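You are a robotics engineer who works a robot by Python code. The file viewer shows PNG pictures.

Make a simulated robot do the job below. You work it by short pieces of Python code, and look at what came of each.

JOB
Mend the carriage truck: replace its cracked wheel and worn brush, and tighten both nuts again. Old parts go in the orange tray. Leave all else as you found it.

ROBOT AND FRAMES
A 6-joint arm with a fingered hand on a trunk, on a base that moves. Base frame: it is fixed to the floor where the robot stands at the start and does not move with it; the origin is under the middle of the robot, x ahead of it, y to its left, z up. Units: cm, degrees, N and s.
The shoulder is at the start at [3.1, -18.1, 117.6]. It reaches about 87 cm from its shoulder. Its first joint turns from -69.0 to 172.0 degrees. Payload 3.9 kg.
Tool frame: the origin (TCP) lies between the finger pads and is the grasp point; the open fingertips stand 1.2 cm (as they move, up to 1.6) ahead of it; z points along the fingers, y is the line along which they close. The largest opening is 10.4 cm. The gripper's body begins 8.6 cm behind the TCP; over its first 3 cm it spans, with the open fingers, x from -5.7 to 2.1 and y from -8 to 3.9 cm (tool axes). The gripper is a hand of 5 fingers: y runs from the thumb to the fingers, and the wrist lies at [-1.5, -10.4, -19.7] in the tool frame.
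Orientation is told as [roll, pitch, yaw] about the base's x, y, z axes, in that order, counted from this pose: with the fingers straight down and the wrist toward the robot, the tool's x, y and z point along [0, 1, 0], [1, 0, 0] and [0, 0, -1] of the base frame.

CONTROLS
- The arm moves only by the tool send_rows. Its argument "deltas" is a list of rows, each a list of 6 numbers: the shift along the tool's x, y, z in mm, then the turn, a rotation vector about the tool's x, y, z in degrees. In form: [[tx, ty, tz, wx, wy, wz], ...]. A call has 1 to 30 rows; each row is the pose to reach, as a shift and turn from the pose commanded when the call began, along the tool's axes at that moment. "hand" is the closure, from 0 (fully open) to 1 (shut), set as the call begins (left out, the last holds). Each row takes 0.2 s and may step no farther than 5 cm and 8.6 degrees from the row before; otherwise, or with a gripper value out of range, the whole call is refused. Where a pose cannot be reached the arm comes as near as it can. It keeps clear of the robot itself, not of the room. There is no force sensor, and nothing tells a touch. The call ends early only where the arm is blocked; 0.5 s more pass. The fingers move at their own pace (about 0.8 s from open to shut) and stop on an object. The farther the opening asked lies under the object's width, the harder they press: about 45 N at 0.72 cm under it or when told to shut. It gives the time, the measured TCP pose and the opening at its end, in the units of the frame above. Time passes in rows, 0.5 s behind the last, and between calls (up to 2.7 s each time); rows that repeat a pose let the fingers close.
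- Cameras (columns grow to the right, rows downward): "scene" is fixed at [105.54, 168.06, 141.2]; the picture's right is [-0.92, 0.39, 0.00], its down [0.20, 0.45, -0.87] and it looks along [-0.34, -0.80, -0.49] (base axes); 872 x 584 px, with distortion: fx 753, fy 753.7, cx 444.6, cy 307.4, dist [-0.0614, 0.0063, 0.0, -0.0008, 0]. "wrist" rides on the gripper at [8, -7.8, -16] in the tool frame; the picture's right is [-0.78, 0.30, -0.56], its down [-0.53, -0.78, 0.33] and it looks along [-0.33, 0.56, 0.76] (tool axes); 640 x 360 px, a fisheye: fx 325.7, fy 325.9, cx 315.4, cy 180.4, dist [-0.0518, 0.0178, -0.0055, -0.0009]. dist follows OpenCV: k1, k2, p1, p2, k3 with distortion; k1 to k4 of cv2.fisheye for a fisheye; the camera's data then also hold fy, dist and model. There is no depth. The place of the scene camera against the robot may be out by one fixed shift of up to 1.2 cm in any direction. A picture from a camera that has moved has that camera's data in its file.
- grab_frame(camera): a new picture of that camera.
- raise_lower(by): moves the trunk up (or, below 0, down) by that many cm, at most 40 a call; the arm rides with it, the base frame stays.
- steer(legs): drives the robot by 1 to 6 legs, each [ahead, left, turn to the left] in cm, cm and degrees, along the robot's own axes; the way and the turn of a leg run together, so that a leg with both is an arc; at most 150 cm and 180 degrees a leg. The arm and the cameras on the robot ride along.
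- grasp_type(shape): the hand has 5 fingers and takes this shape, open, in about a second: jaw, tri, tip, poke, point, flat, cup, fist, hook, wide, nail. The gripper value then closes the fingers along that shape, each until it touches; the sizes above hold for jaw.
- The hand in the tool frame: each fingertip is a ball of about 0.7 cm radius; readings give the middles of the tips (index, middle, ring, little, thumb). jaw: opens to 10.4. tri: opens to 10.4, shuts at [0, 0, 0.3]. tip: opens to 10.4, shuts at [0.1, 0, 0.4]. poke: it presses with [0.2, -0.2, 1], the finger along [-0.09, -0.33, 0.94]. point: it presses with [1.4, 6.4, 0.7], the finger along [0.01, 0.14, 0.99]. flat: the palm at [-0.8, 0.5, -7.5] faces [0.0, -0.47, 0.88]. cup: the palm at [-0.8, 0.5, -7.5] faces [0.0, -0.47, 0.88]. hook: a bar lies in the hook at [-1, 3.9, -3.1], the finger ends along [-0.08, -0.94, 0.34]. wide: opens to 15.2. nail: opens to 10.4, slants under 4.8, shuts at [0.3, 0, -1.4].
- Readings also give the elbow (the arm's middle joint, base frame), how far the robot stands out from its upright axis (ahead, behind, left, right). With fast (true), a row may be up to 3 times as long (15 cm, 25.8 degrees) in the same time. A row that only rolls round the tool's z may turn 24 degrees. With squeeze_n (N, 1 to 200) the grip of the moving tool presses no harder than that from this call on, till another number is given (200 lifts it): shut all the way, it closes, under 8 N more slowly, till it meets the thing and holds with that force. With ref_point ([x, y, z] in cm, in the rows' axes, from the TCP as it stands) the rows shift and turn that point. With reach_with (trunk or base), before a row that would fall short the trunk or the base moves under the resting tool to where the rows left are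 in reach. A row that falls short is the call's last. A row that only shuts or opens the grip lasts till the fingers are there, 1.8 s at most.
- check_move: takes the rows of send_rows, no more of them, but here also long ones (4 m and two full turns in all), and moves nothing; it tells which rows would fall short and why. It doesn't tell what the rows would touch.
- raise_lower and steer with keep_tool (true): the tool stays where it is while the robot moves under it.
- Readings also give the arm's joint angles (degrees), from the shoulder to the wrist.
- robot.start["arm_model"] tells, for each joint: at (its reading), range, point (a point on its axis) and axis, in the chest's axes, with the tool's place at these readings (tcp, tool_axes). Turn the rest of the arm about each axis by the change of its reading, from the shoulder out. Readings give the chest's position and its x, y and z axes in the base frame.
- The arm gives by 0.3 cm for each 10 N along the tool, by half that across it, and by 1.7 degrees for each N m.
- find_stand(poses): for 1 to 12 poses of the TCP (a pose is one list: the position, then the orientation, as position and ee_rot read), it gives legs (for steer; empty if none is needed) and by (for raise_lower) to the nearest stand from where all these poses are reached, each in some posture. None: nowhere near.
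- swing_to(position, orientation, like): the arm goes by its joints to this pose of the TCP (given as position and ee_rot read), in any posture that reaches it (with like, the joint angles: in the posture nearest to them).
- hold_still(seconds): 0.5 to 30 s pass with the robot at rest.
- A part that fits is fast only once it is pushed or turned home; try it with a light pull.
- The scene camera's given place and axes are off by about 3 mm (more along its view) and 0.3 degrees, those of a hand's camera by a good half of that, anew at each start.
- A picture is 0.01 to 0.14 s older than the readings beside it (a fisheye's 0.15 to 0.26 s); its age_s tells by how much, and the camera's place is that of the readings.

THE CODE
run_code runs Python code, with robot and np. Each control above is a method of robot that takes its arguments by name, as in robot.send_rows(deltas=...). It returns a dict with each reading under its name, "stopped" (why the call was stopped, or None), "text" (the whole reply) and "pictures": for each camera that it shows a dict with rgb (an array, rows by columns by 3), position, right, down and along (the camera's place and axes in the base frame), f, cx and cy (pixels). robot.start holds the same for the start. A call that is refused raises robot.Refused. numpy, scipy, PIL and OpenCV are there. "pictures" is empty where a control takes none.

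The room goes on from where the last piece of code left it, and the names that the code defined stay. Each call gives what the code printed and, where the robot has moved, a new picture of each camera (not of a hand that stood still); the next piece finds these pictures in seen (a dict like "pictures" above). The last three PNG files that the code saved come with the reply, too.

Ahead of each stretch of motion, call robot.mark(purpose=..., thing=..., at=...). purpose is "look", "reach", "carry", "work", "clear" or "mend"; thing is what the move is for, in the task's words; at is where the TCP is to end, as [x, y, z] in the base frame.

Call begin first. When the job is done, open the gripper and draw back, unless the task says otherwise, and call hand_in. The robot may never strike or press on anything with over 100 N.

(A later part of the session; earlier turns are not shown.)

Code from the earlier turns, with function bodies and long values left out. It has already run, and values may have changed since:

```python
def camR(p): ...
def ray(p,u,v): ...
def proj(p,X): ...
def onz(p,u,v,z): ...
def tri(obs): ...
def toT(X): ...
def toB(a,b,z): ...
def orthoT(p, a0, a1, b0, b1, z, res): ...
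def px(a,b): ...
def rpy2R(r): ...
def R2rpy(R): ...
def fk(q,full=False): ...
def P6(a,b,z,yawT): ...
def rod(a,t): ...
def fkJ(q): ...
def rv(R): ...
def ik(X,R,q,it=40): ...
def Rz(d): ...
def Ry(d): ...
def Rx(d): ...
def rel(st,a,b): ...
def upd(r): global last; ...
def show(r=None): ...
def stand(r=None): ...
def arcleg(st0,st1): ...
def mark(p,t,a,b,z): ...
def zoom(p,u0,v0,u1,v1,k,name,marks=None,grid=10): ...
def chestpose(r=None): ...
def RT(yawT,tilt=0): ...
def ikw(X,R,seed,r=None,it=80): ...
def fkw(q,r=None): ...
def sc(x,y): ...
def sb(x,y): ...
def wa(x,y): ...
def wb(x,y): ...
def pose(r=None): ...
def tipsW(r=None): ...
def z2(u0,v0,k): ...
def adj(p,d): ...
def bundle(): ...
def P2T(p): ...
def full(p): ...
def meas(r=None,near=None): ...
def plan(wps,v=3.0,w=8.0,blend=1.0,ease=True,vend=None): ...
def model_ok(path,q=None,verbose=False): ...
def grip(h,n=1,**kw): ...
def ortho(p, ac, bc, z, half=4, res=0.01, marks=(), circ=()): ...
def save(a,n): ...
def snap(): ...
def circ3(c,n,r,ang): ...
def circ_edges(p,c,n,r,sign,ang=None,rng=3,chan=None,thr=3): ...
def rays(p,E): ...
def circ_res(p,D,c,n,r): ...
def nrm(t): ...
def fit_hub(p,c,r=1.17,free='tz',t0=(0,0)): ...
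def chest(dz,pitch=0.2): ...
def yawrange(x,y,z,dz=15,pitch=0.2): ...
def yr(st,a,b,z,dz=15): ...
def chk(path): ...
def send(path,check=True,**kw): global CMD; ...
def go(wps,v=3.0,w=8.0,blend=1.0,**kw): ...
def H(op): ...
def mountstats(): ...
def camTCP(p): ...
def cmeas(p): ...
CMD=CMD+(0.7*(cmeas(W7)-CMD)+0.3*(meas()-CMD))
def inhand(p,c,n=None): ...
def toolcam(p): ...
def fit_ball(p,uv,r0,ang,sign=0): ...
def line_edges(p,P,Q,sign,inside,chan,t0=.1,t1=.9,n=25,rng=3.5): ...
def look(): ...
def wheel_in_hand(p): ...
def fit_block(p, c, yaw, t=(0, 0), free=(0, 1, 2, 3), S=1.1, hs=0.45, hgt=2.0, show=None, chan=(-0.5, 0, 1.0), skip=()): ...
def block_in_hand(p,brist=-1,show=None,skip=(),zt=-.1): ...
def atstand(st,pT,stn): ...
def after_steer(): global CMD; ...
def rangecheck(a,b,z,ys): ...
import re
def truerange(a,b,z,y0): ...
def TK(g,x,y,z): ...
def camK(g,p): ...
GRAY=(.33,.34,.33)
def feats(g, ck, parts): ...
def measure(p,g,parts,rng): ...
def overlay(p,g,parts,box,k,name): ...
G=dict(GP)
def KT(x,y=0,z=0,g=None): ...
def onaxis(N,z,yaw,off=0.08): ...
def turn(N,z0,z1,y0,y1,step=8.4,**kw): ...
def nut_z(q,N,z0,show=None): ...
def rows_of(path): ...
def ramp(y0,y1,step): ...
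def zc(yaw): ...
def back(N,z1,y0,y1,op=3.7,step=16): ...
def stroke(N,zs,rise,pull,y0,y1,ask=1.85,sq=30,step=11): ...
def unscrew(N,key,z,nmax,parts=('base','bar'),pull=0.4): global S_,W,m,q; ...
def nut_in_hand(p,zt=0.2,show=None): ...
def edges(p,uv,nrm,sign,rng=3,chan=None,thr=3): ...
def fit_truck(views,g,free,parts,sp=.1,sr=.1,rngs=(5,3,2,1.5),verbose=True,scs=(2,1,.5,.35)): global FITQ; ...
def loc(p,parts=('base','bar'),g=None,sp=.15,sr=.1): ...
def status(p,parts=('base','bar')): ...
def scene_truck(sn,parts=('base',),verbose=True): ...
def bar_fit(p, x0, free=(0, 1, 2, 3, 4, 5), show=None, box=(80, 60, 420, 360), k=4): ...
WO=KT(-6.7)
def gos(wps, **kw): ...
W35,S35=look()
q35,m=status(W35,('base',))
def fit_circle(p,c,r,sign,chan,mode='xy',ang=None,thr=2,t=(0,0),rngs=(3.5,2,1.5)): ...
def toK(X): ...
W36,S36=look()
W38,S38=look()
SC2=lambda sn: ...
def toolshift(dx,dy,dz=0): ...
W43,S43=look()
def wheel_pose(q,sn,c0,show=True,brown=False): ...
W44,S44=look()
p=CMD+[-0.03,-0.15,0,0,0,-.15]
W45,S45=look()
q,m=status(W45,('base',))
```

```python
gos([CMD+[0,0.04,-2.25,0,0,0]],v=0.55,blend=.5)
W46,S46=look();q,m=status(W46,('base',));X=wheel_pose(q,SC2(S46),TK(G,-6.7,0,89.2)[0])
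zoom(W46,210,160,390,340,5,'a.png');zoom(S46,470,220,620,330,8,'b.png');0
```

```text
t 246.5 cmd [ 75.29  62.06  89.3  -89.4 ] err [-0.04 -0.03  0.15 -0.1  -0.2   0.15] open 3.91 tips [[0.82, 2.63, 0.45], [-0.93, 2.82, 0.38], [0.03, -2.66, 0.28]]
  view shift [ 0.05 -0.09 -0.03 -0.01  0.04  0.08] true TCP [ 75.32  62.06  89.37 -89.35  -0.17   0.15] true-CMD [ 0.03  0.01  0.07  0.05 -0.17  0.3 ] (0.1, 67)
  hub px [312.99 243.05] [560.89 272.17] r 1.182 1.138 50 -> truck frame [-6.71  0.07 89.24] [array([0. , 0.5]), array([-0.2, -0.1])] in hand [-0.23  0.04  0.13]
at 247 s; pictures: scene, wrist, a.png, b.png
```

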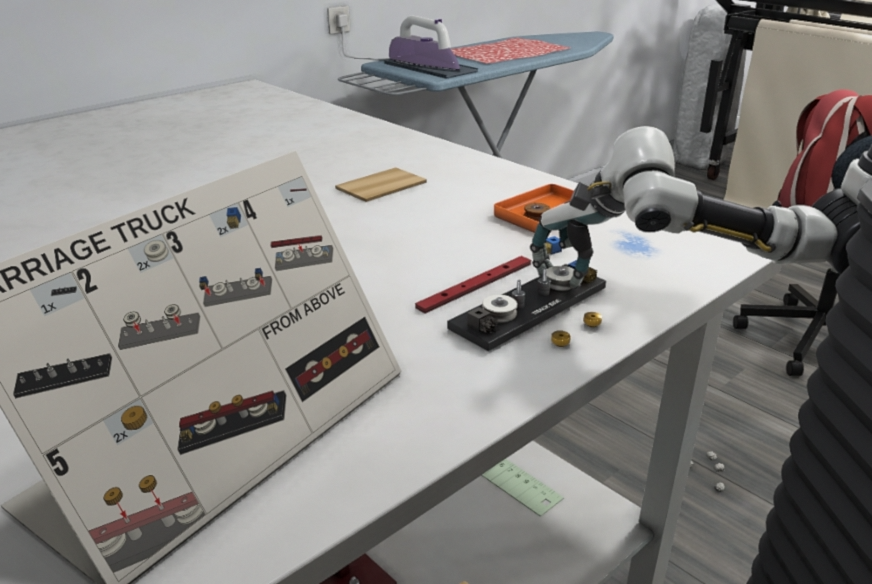

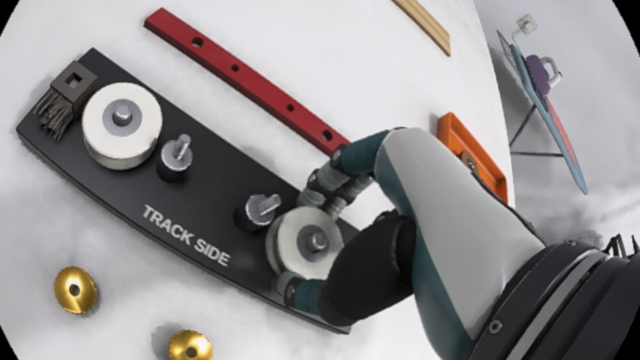

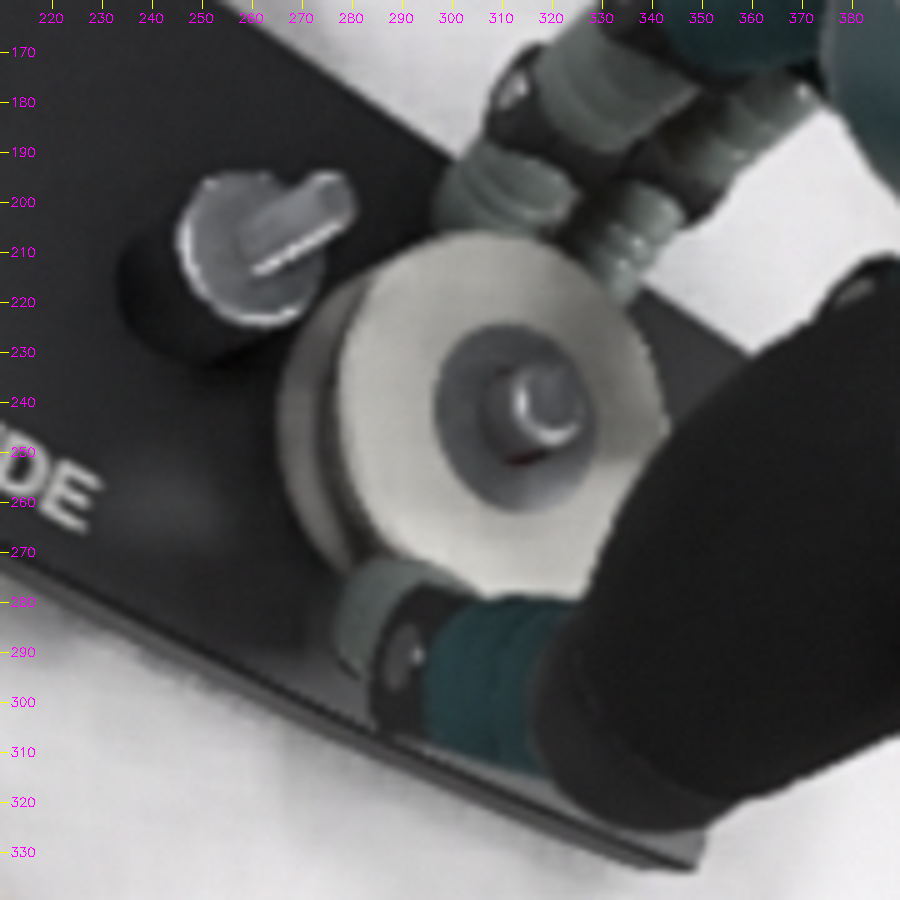

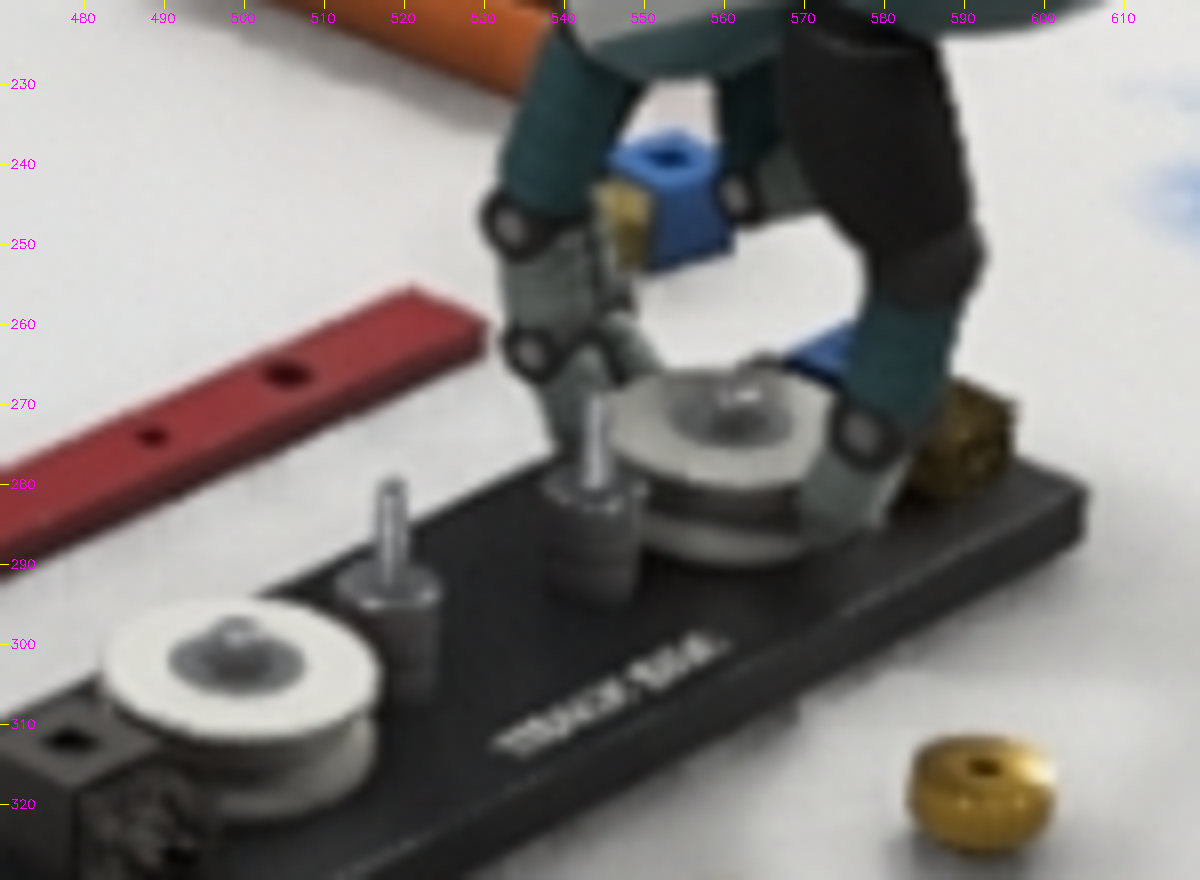

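```python
mark('clear','new wheel',WO[0],WO[1],93)
send([CMD]*2,hand=H(6.0))
BO=KT(10.5,1.0)
mark('reach','worn brush',BO[0],BO[1],89.2)
gos([[CMD[0],CMD[1],94,-89.4],[BO[0]-1.5,BO[1],94,-89.4],[BO[0],BO[1],92.0,-89.4]],v=[2,3.5,1.2],blend=1.1)
W47,S47=look();q47,m=status(W47,('base',))
qq=loc(W36,('base',))[0]
o1=ortho(q47,92.3,63,89.1,3.5,0.01);o2=ortho(qq,92.3,63,89.1,3.5,0.01);save(np.hstack([o1,o2]),'a.png')
zoom(W47,210,160,390,340,5,'b.png');zoom(S47,440,240,620,360,7,'c.png');0
```

```text
t 248.1 cmd [ 75.29  62.06  89.3  -89.4 ] err [-0.17  0.06  0.1  -0.1  -0.1   0.25] open 5.94 tips [[0.91, 3.67, 0.32], [-0.96, 3.64, 0.45], [-0.03, -3.79, 0.35]]
t 250.8 cmd [ 92.29  63.14  92.   -89.4 ] err [-0.11  0.04 -0.02 -0.1  -0.    0.2 ] open 5.94 tips [[0.91, 3.67, 0.32], [-0.96, 3.64, 0.45], [-0.03, -3.79, 0.35]]
  view shift [-0.1  -0.04 -0.01 -0.01  0.02  0.02] true TCP [ 92.26  63.19  91.93 -89.4   -0.01   0.28] true-CMD [-0.03  0.05 -0.07 -0.   -0.01  0.28] (0.1, 40)
at 251 s; pictures: scene, wrist, a.png, b.png, c.png
```

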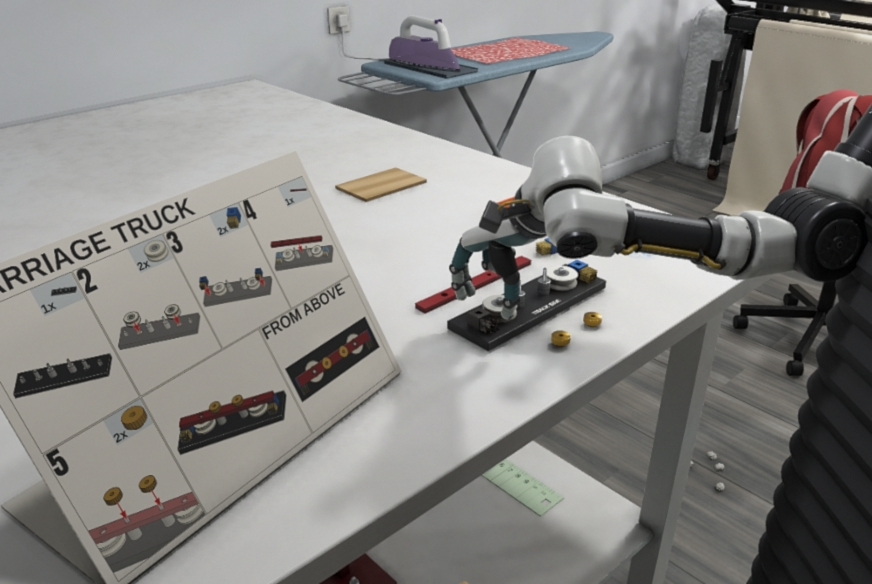

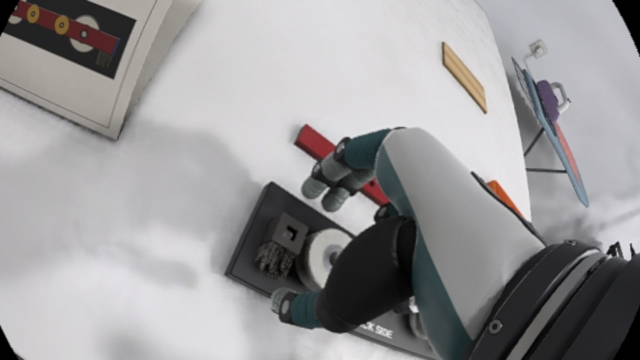

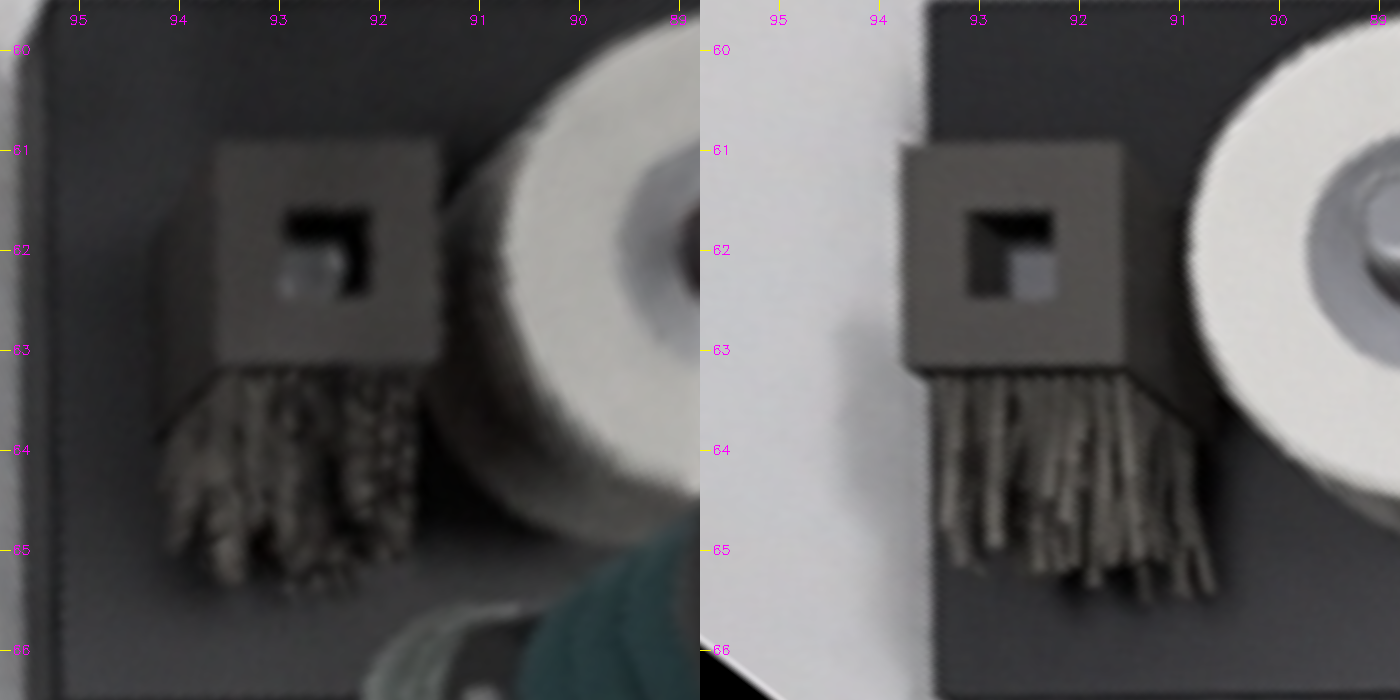

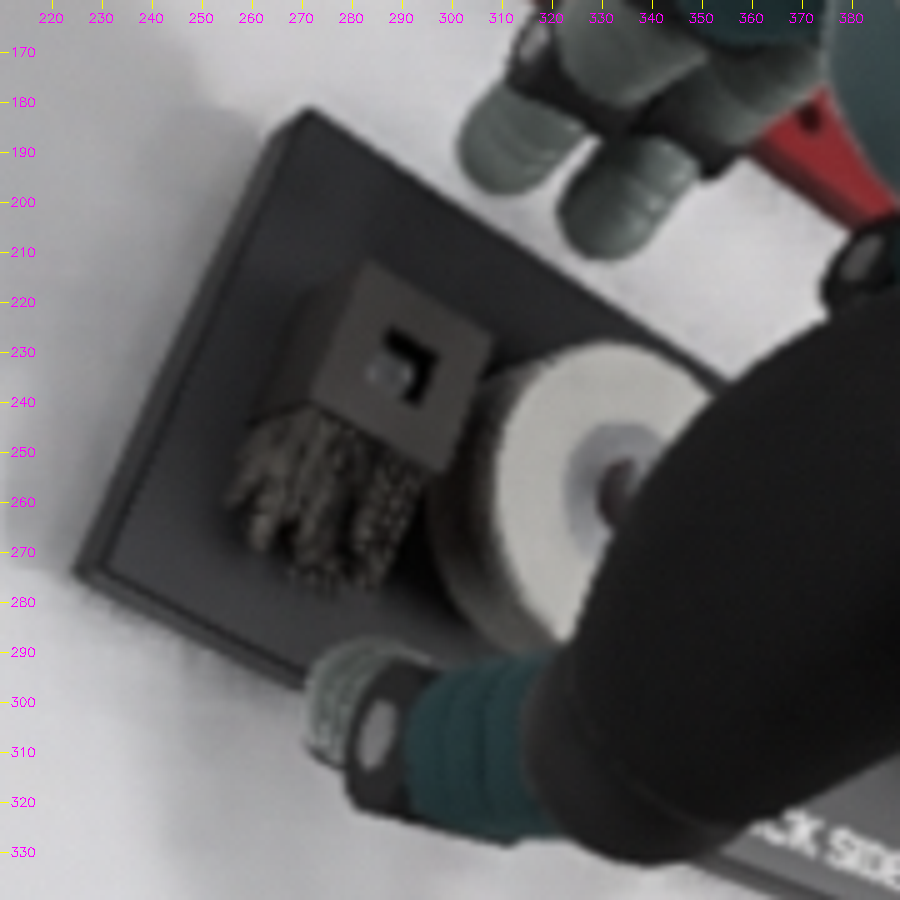

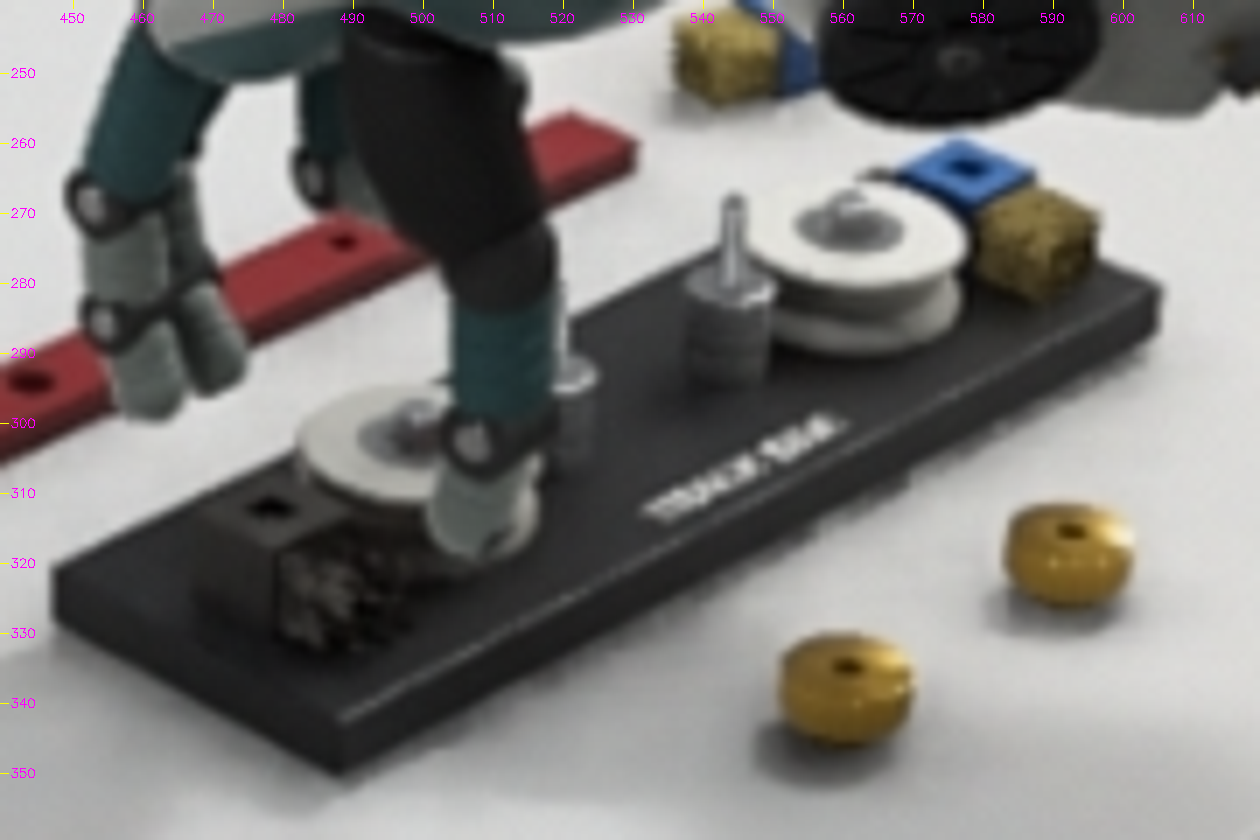

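```python
d=m-CMD
gos([[92.59-d[0],63.05-d[1],89.02-d[2],-89.4,0,-.2]],v=1.1,blend=.7)
W48,S48=look();q,m=status(W48,('base',))
grip(H(3.5),squeeze_n=15)
W49,S49=look();q,m=status(W49,('base',))
zoom(W48,230,160,390,320,6,'a.png');zoom(W49,230,160,390,320,6,'b.png');zoom(S49,440,260,550,360,10,'c.png');0
```

```text
t 252.1 cmd [ 92.62  63.    89.09 -89.4 ] err [ 0.08 -0.09 -0.13 -0.1  -0.    0.3 ] open 5.94 tips [[0.91, 3.67, 0.32], [-0.96, 3.64, 0.45], [-0.03, -3.79, 0.35]]
  view shift [-0.12 -0.18  0.08 -0.04  0.02  0.03] true TCP [ 92.58  63.02  89.05 -89.42  -0.04   0.25] true-CMD [-0.04  0.02 -0.04 -0.02 -0.04  0.45] (0.1, 36)
t 253.5 cmd [ 92.62  63.    89.09 -89.4 ] err [ 0.11 -0.04 -0.11  0.1  -0.    0.4 ] open 3.79 tips [[0.8, 2.57, 0.39], [-0.85, 2.61, 0.27], [-0.05, -2.48, 0.23]]
  view shift [ 0.03 -0.18  0.03 -0.03 -0.    0.05] true TCP [ 92.77  63.06  89.02 -89.38  -0.03   0.21] true-CMD [ 0.16  0.06 -0.07  0.02 -0.03  0.41] (0.1, 36)
at 253 s; pictures: scene, wrist, a.png, b.png, c.png
```

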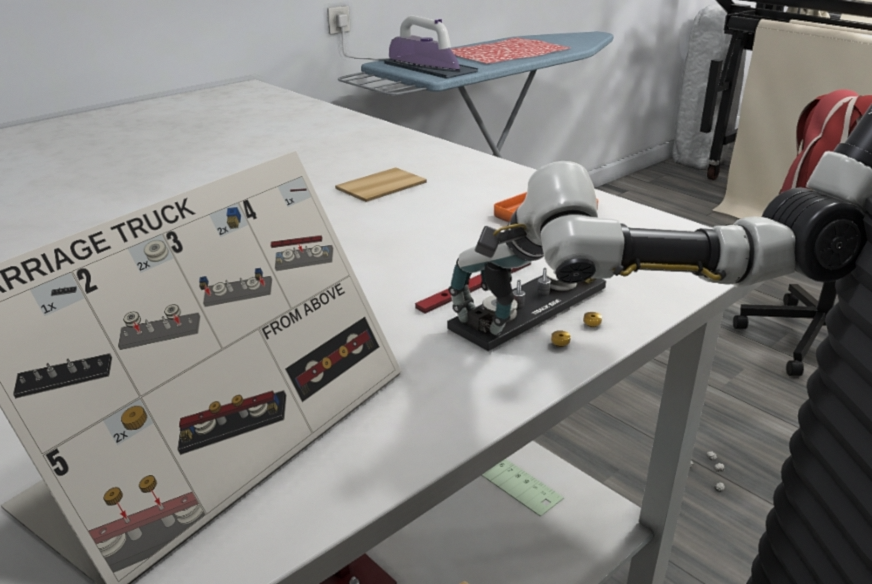

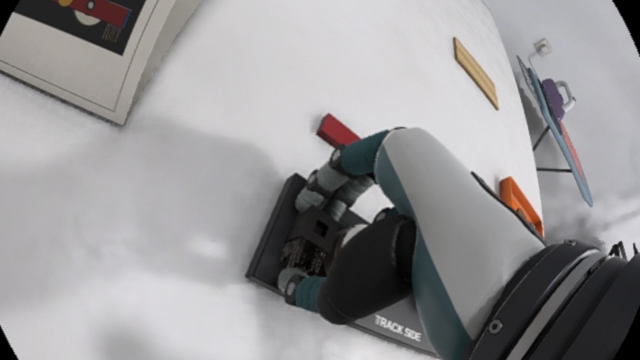

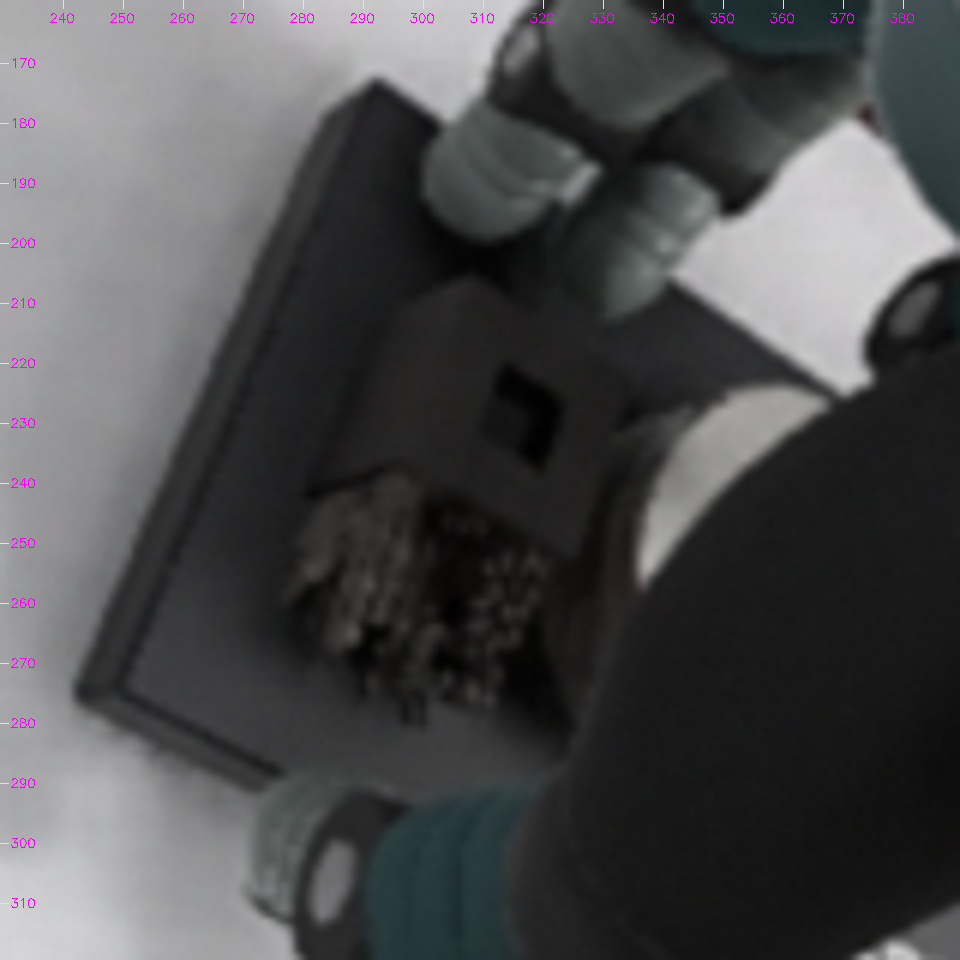

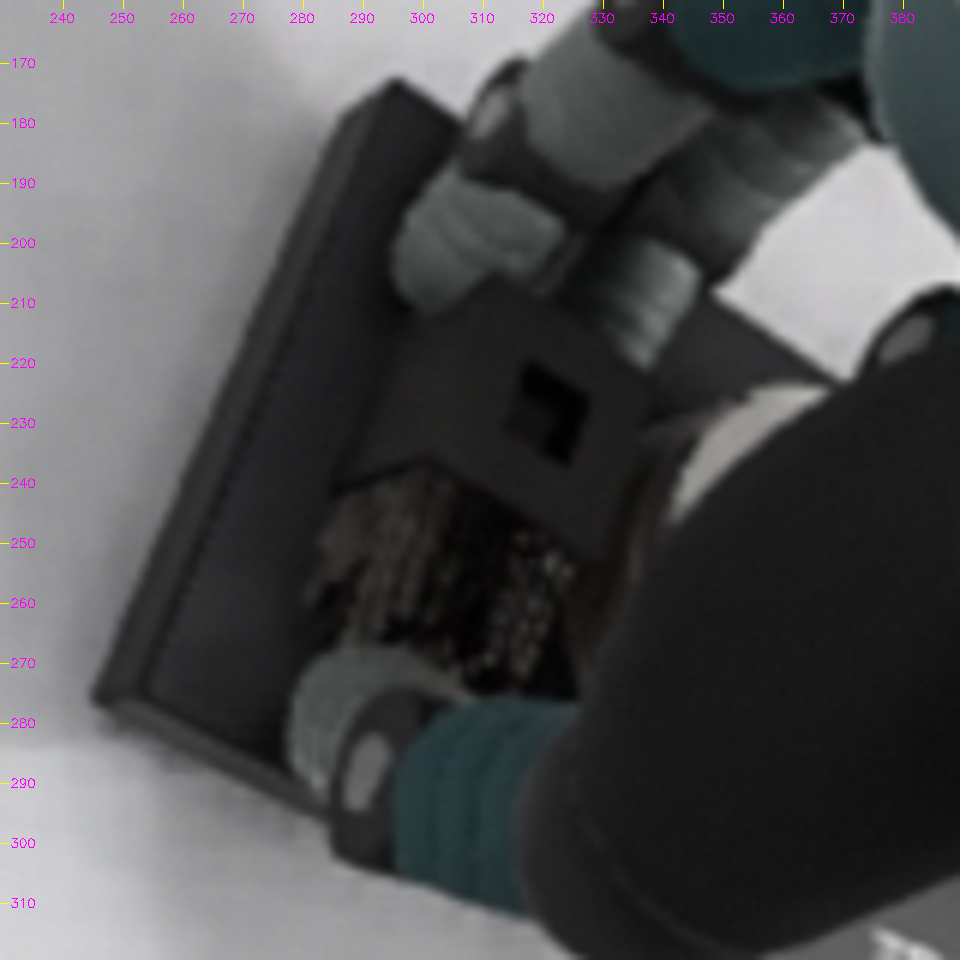

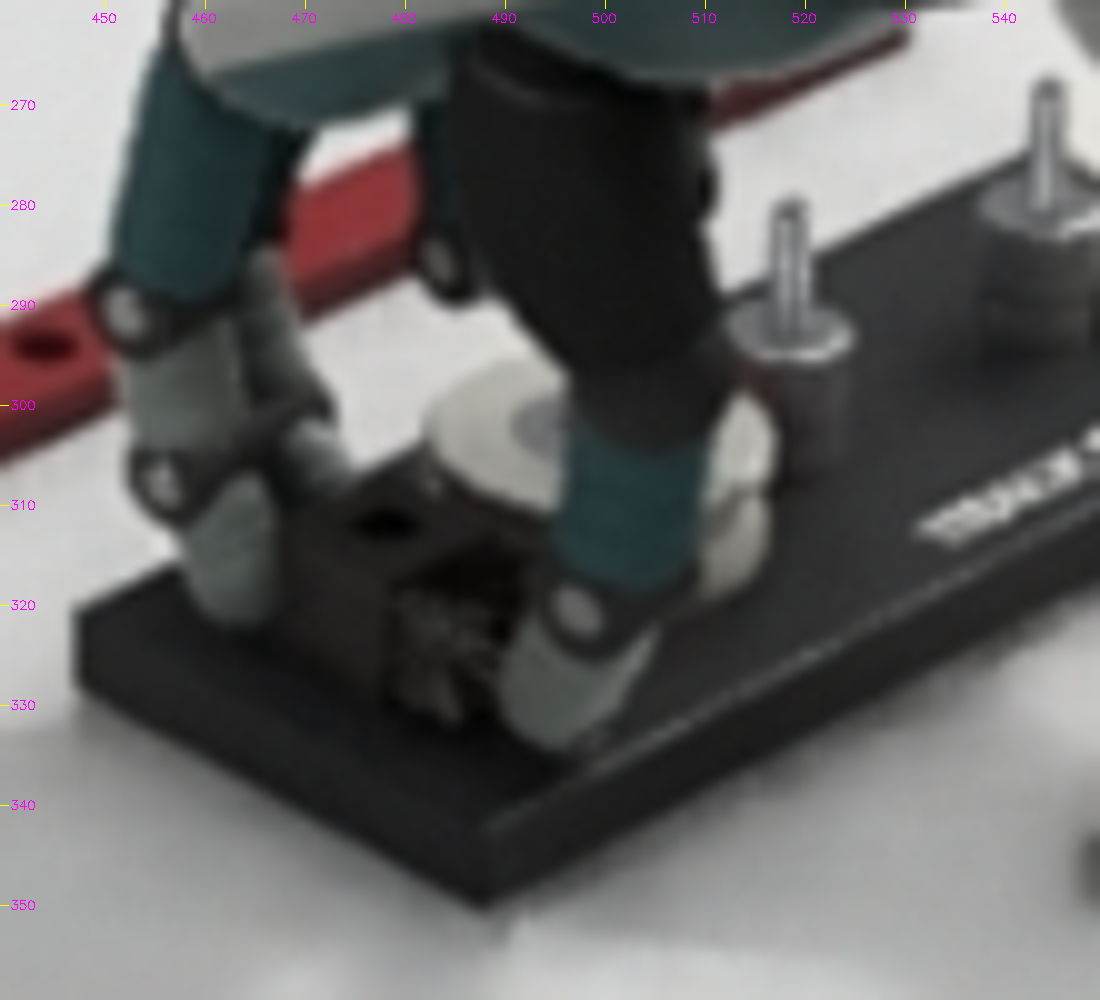

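```python
mark('carry','worn brush',49.5,40.5,88.2)
gos([CMD+[-0.08,0,3.2,0,0,0]],v=0.7,blend=.6)
W50,S50=look();q50,m=status(W50,('base',))
zoom(W50,210,160,390,340,5,'b.png');zoom(S50,440,250,550,360,10,'c.png');0
```

```text
t 255.0 cmd [ 92.54  63.    92.29 -89.4 ] err [ 0.05 -0.06  0.02  0.   -0.    0.4 ] open 3.72 tips [[0.8, 2.57, 0.39], [-0.92, 2.66, 0.39], [-0.05, -2.48, 0.23]]
  view shift [ 0.12  0.08 -0.05  0.02 -0.01  0.01] true TCP [ 92.68  63.09  92.25 -89.45   0.     0.29] true-CMD [ 0.14  0.08 -0.04 -0.05  0.    0.49] (0.1, 38)
at 255 s; pictures: scene, wrist, b.png, c.png
```

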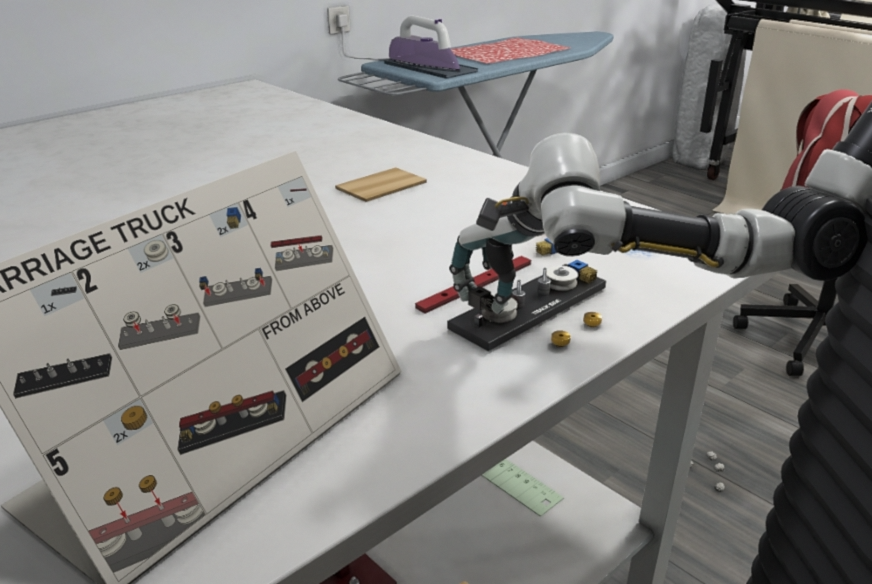

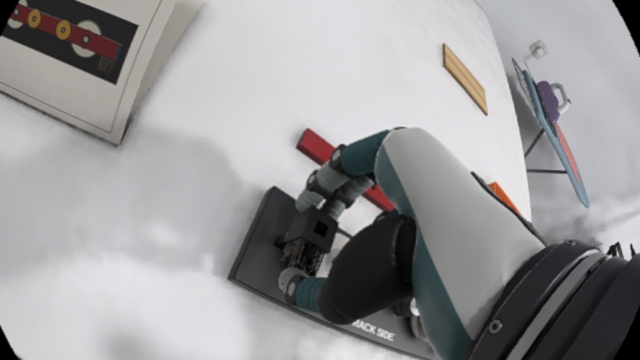

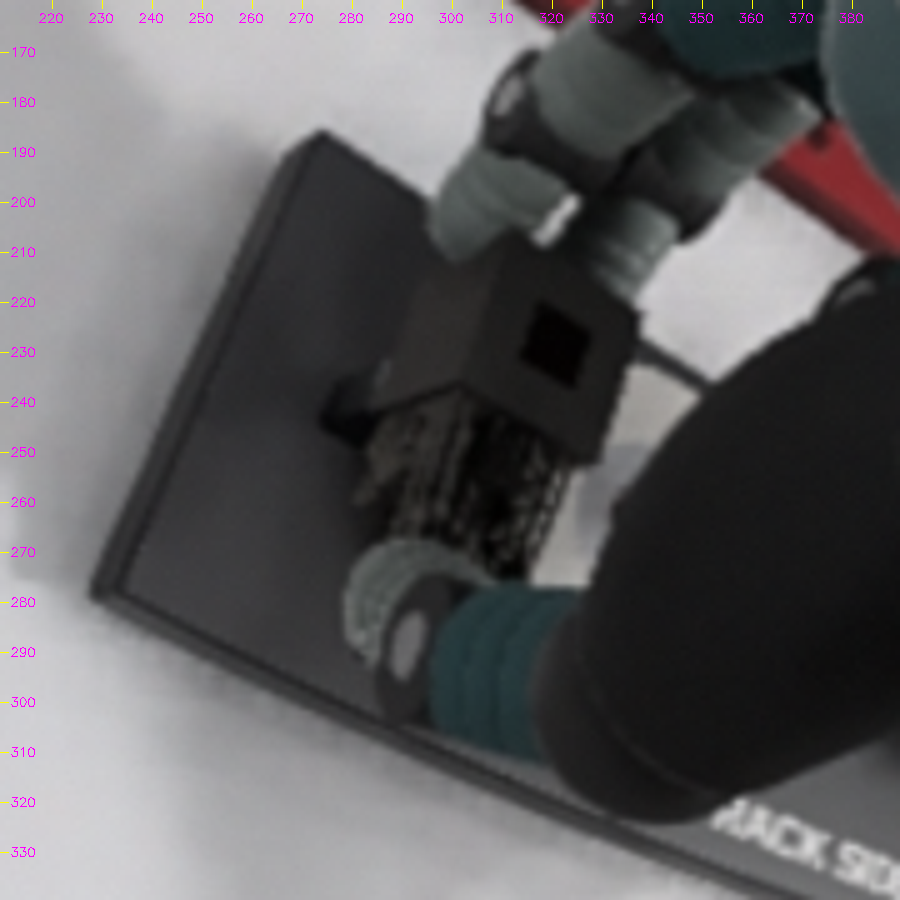

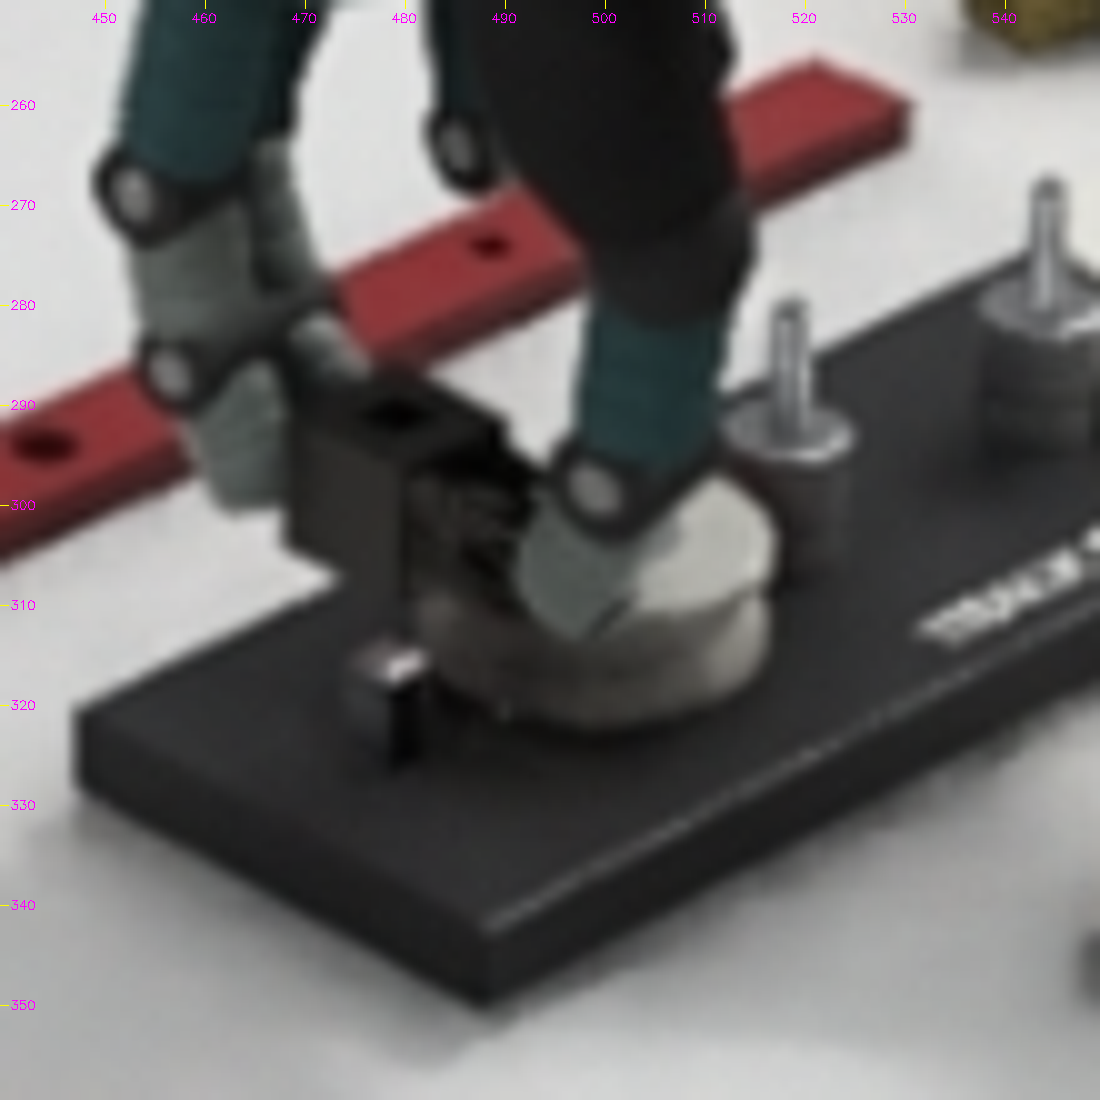

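```python
wp=[[91,61.5,94.5,-90],[66,48,94,-108],[49.8,40.6,92.5,-120],[49.8,40.6,88.8,-120],[49.8,40.6,88.2,-120]]
path=plan(wp,v=[2,4.2,4,1.8,.6],blend=1.1);print(model_ok(path,verbose=True))
send(np.vstack([path,path[-1:]]))
W51,S51=look();print(cmeas(W51)-CMD)
zoom(S51,480,140,620,260,8,'b.png')
for z in (87.7,88.5,89.5,90.5,92):
    ys=np.arange(-150,-200,-2.);o=robot.check_move(deltas=rows_of([full([65,51.3,94,-130])]+[full([65,51.3,z,y]) for y in ys]))
    mm=re.search(r'would fall short: row (\d+)',o['text']);print(z,ys[int(mm.group(1))-3] if mm else 'all',o['text'].split('(row')[1][:200] if mm else '')
```

```text
end q [ -2.  51.   0.  76.  15. -71.  83.] min margin 1.6 lowest elbow 103.2
True
t 259.5 cmd [  49.8   40.6   88.2 -120. ] err [-0.04 -0.13  0.18  0.3  -0.16  0.32] open 3.71 tips [[0.8, 2.57, 0.39], [-0.92, 2.66, 0.39], [0.03, -2.54, 0.24]]
[ 0.03  0.09  0.14  0.26 -0.1   0.36]
87.7 -192.0  24: joint 5 at its end (1 is at the shoulder); short by 0.3 cm and 2.0 degrees; the last pose is in reach with the trunk moved by -15.0 cm; with reach_with the robot looks for a place from which the 
88.5 -182.0  19: joint 5 at its end (1 is at the shoulder); short by 0.3 cm and 2.0 degrees; the last pose is in reach with the trunk moved by -15.0 cm; with reach_with the robot looks for a place from which the 
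89.5 -176.0  16: joint 5 at its end (1 is at the shoulder); short by 0.3 cm and 3.0 degrees; the last pose is in reach with the trunk moved by -10.0 cm; with reach_with the robot looks for a place from which the 
90.5 -170.0  13: joint 5 at its end (1 is at the shoulder); short by 0.3 cm and 3.0 degrees; the last pose is in reach with the trunk moved by -10.0 cm; with reach_with the robot looks for a place from which the 
92 -164.0  10: joint 5 at its end (1 is at the shoulder); short by 0.4 cm and 4.0 degrees; the last pose is in reach with the trunk moved by -10.0 cm; with reach_with the robot looks for a place from which the
at 260 s; pictures: scene, wrist, b.png
```

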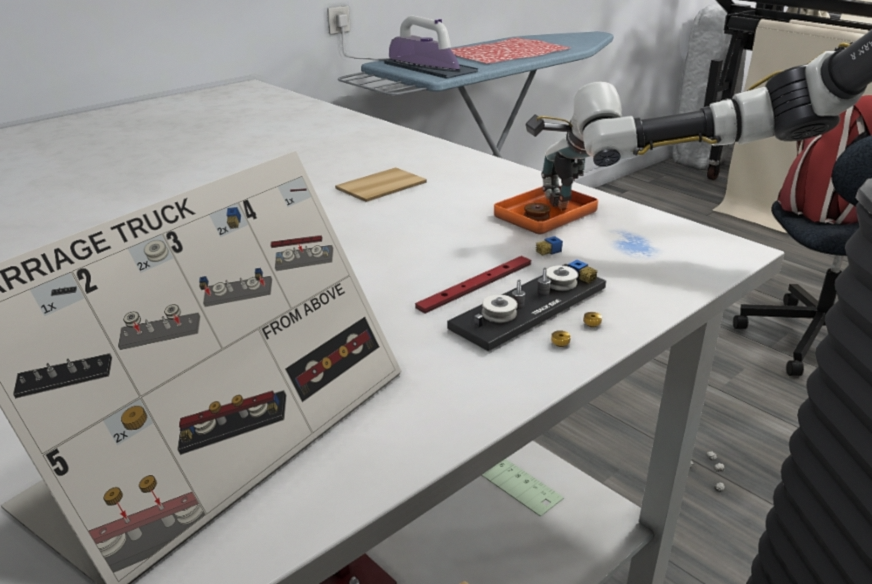

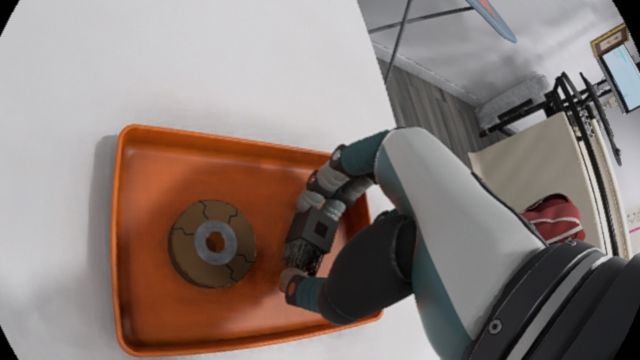

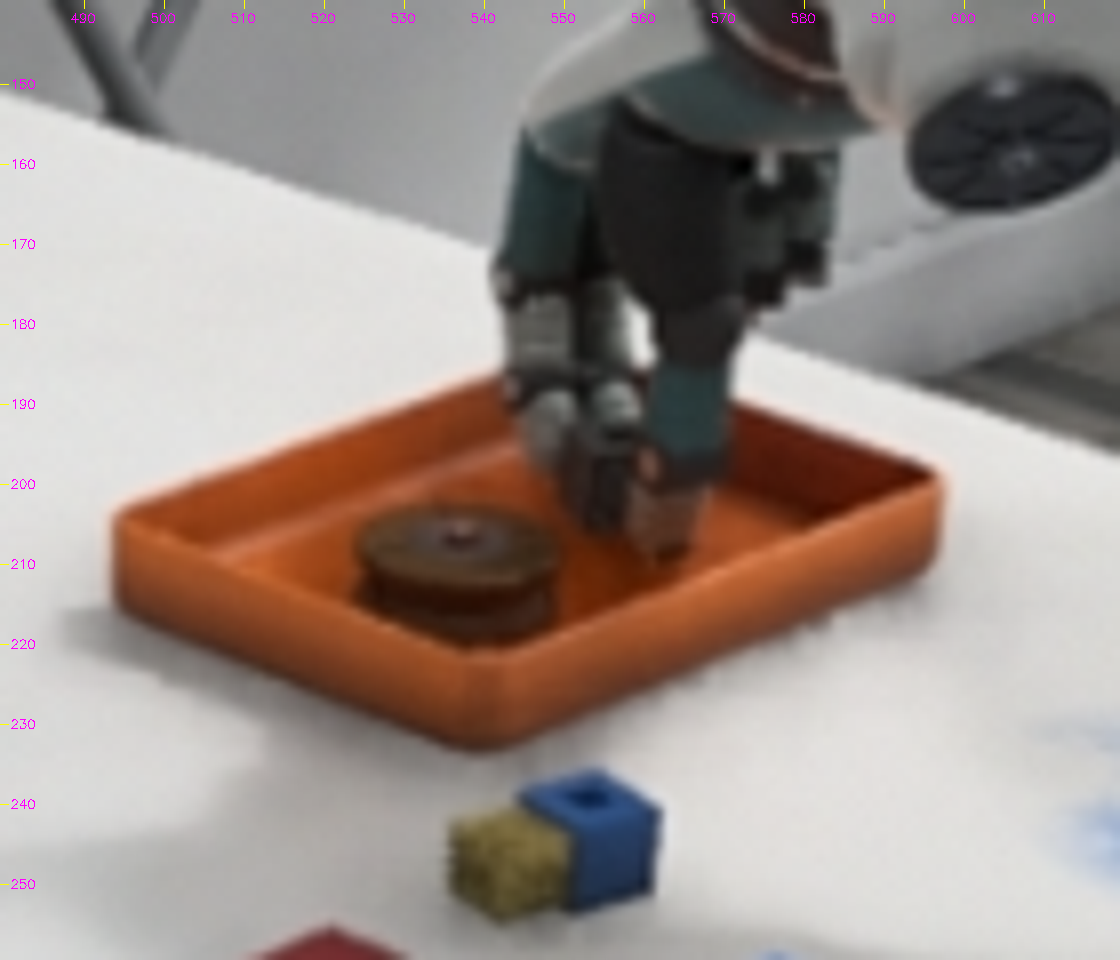

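```python
p=CMD+[0,0,-.2,0,0,0];send([p])
mark('clear','worn brush',49.8,40.6,92)
send([CMD]*2,hand=H(5.8))
mark('reach','new brush',65,51.3,87.7)
wp=[[49.8,40.6,92.3,-121],[63,50,92.5,-152],[65,51.34,90.4,-164]]
path=plan(wp,v=[2,3.5,1.2],blend=1.0);print(model_ok(path,verbose=True))
send(np.vstack([path,path[-1:]]))
W52,S52=look();print(cmeas(W52)-CMD)
q52,m=status(W52,('base',))
for hg in (2.0,2.2):
    x,e,n=fit_block(W52,toB(64.1,51.53,87.9),-12,free=(0,1,2,3),hs=.43,hgt=hg,show='a.png');print(x,e,n)
zoom(S52,480,140,620,270,8,'b.png');0
```

```text
t 260.2 cmd [  49.8   40.6   88.  -120. ] err [ 0.16 -0.23  0.22  0.3  -0.16  0.32] open 3.71 tips [[0.8, 2.57, 0.39], [-0.92, 2.66, 0.39], [0.03, -2.54, 0.24]]
t 261.9 cmd [  49.8   40.6   88.  -120. ] err [ 0.15 -0.22  0.21  0.3  -0.16  0.32] open 5.78 tips [[0.94, 3.63, 0.37], [-0.92, 3.63, 0.36], [-0.02, -3.67, 0.33]]
end q [  24.   22.    0.   72.  -14. -114.  112.] min margin 1.1 lowest elbow 105.7
True
t 265.3 cmd [  65.     51.34   90.4  -164.  ] err [ 0.   -0.26 -0.21  0.2   0.14  0.25] open 5.78 tips [[0.94, 3.63, 0.37], [-0.92, 3.63, 0.36], [-0.02, -3.67, 0.33]]
[ 0.2   0.18 -0.19  0.24  0.29  0.1 ]
  view shift [-0.01 -0.    0.   -0.    0.    0.  ] true TCP [  65.19   51.52   90.22 -163.76    0.29    0.11] true-CMD [ 0.19  0.18 -0.18  0.24  0.29  0.11] (0.01, 2)
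[ 63.24  52.19  85.81 -10.03   0.     0.  ] 0.6630062180572067 56
[ 63.18  52.23  85.7  -10.03   0.     0.  ] 0.6813038310260318 55
at 265 s; pictures: scene, wrist, a.png, b.png
```

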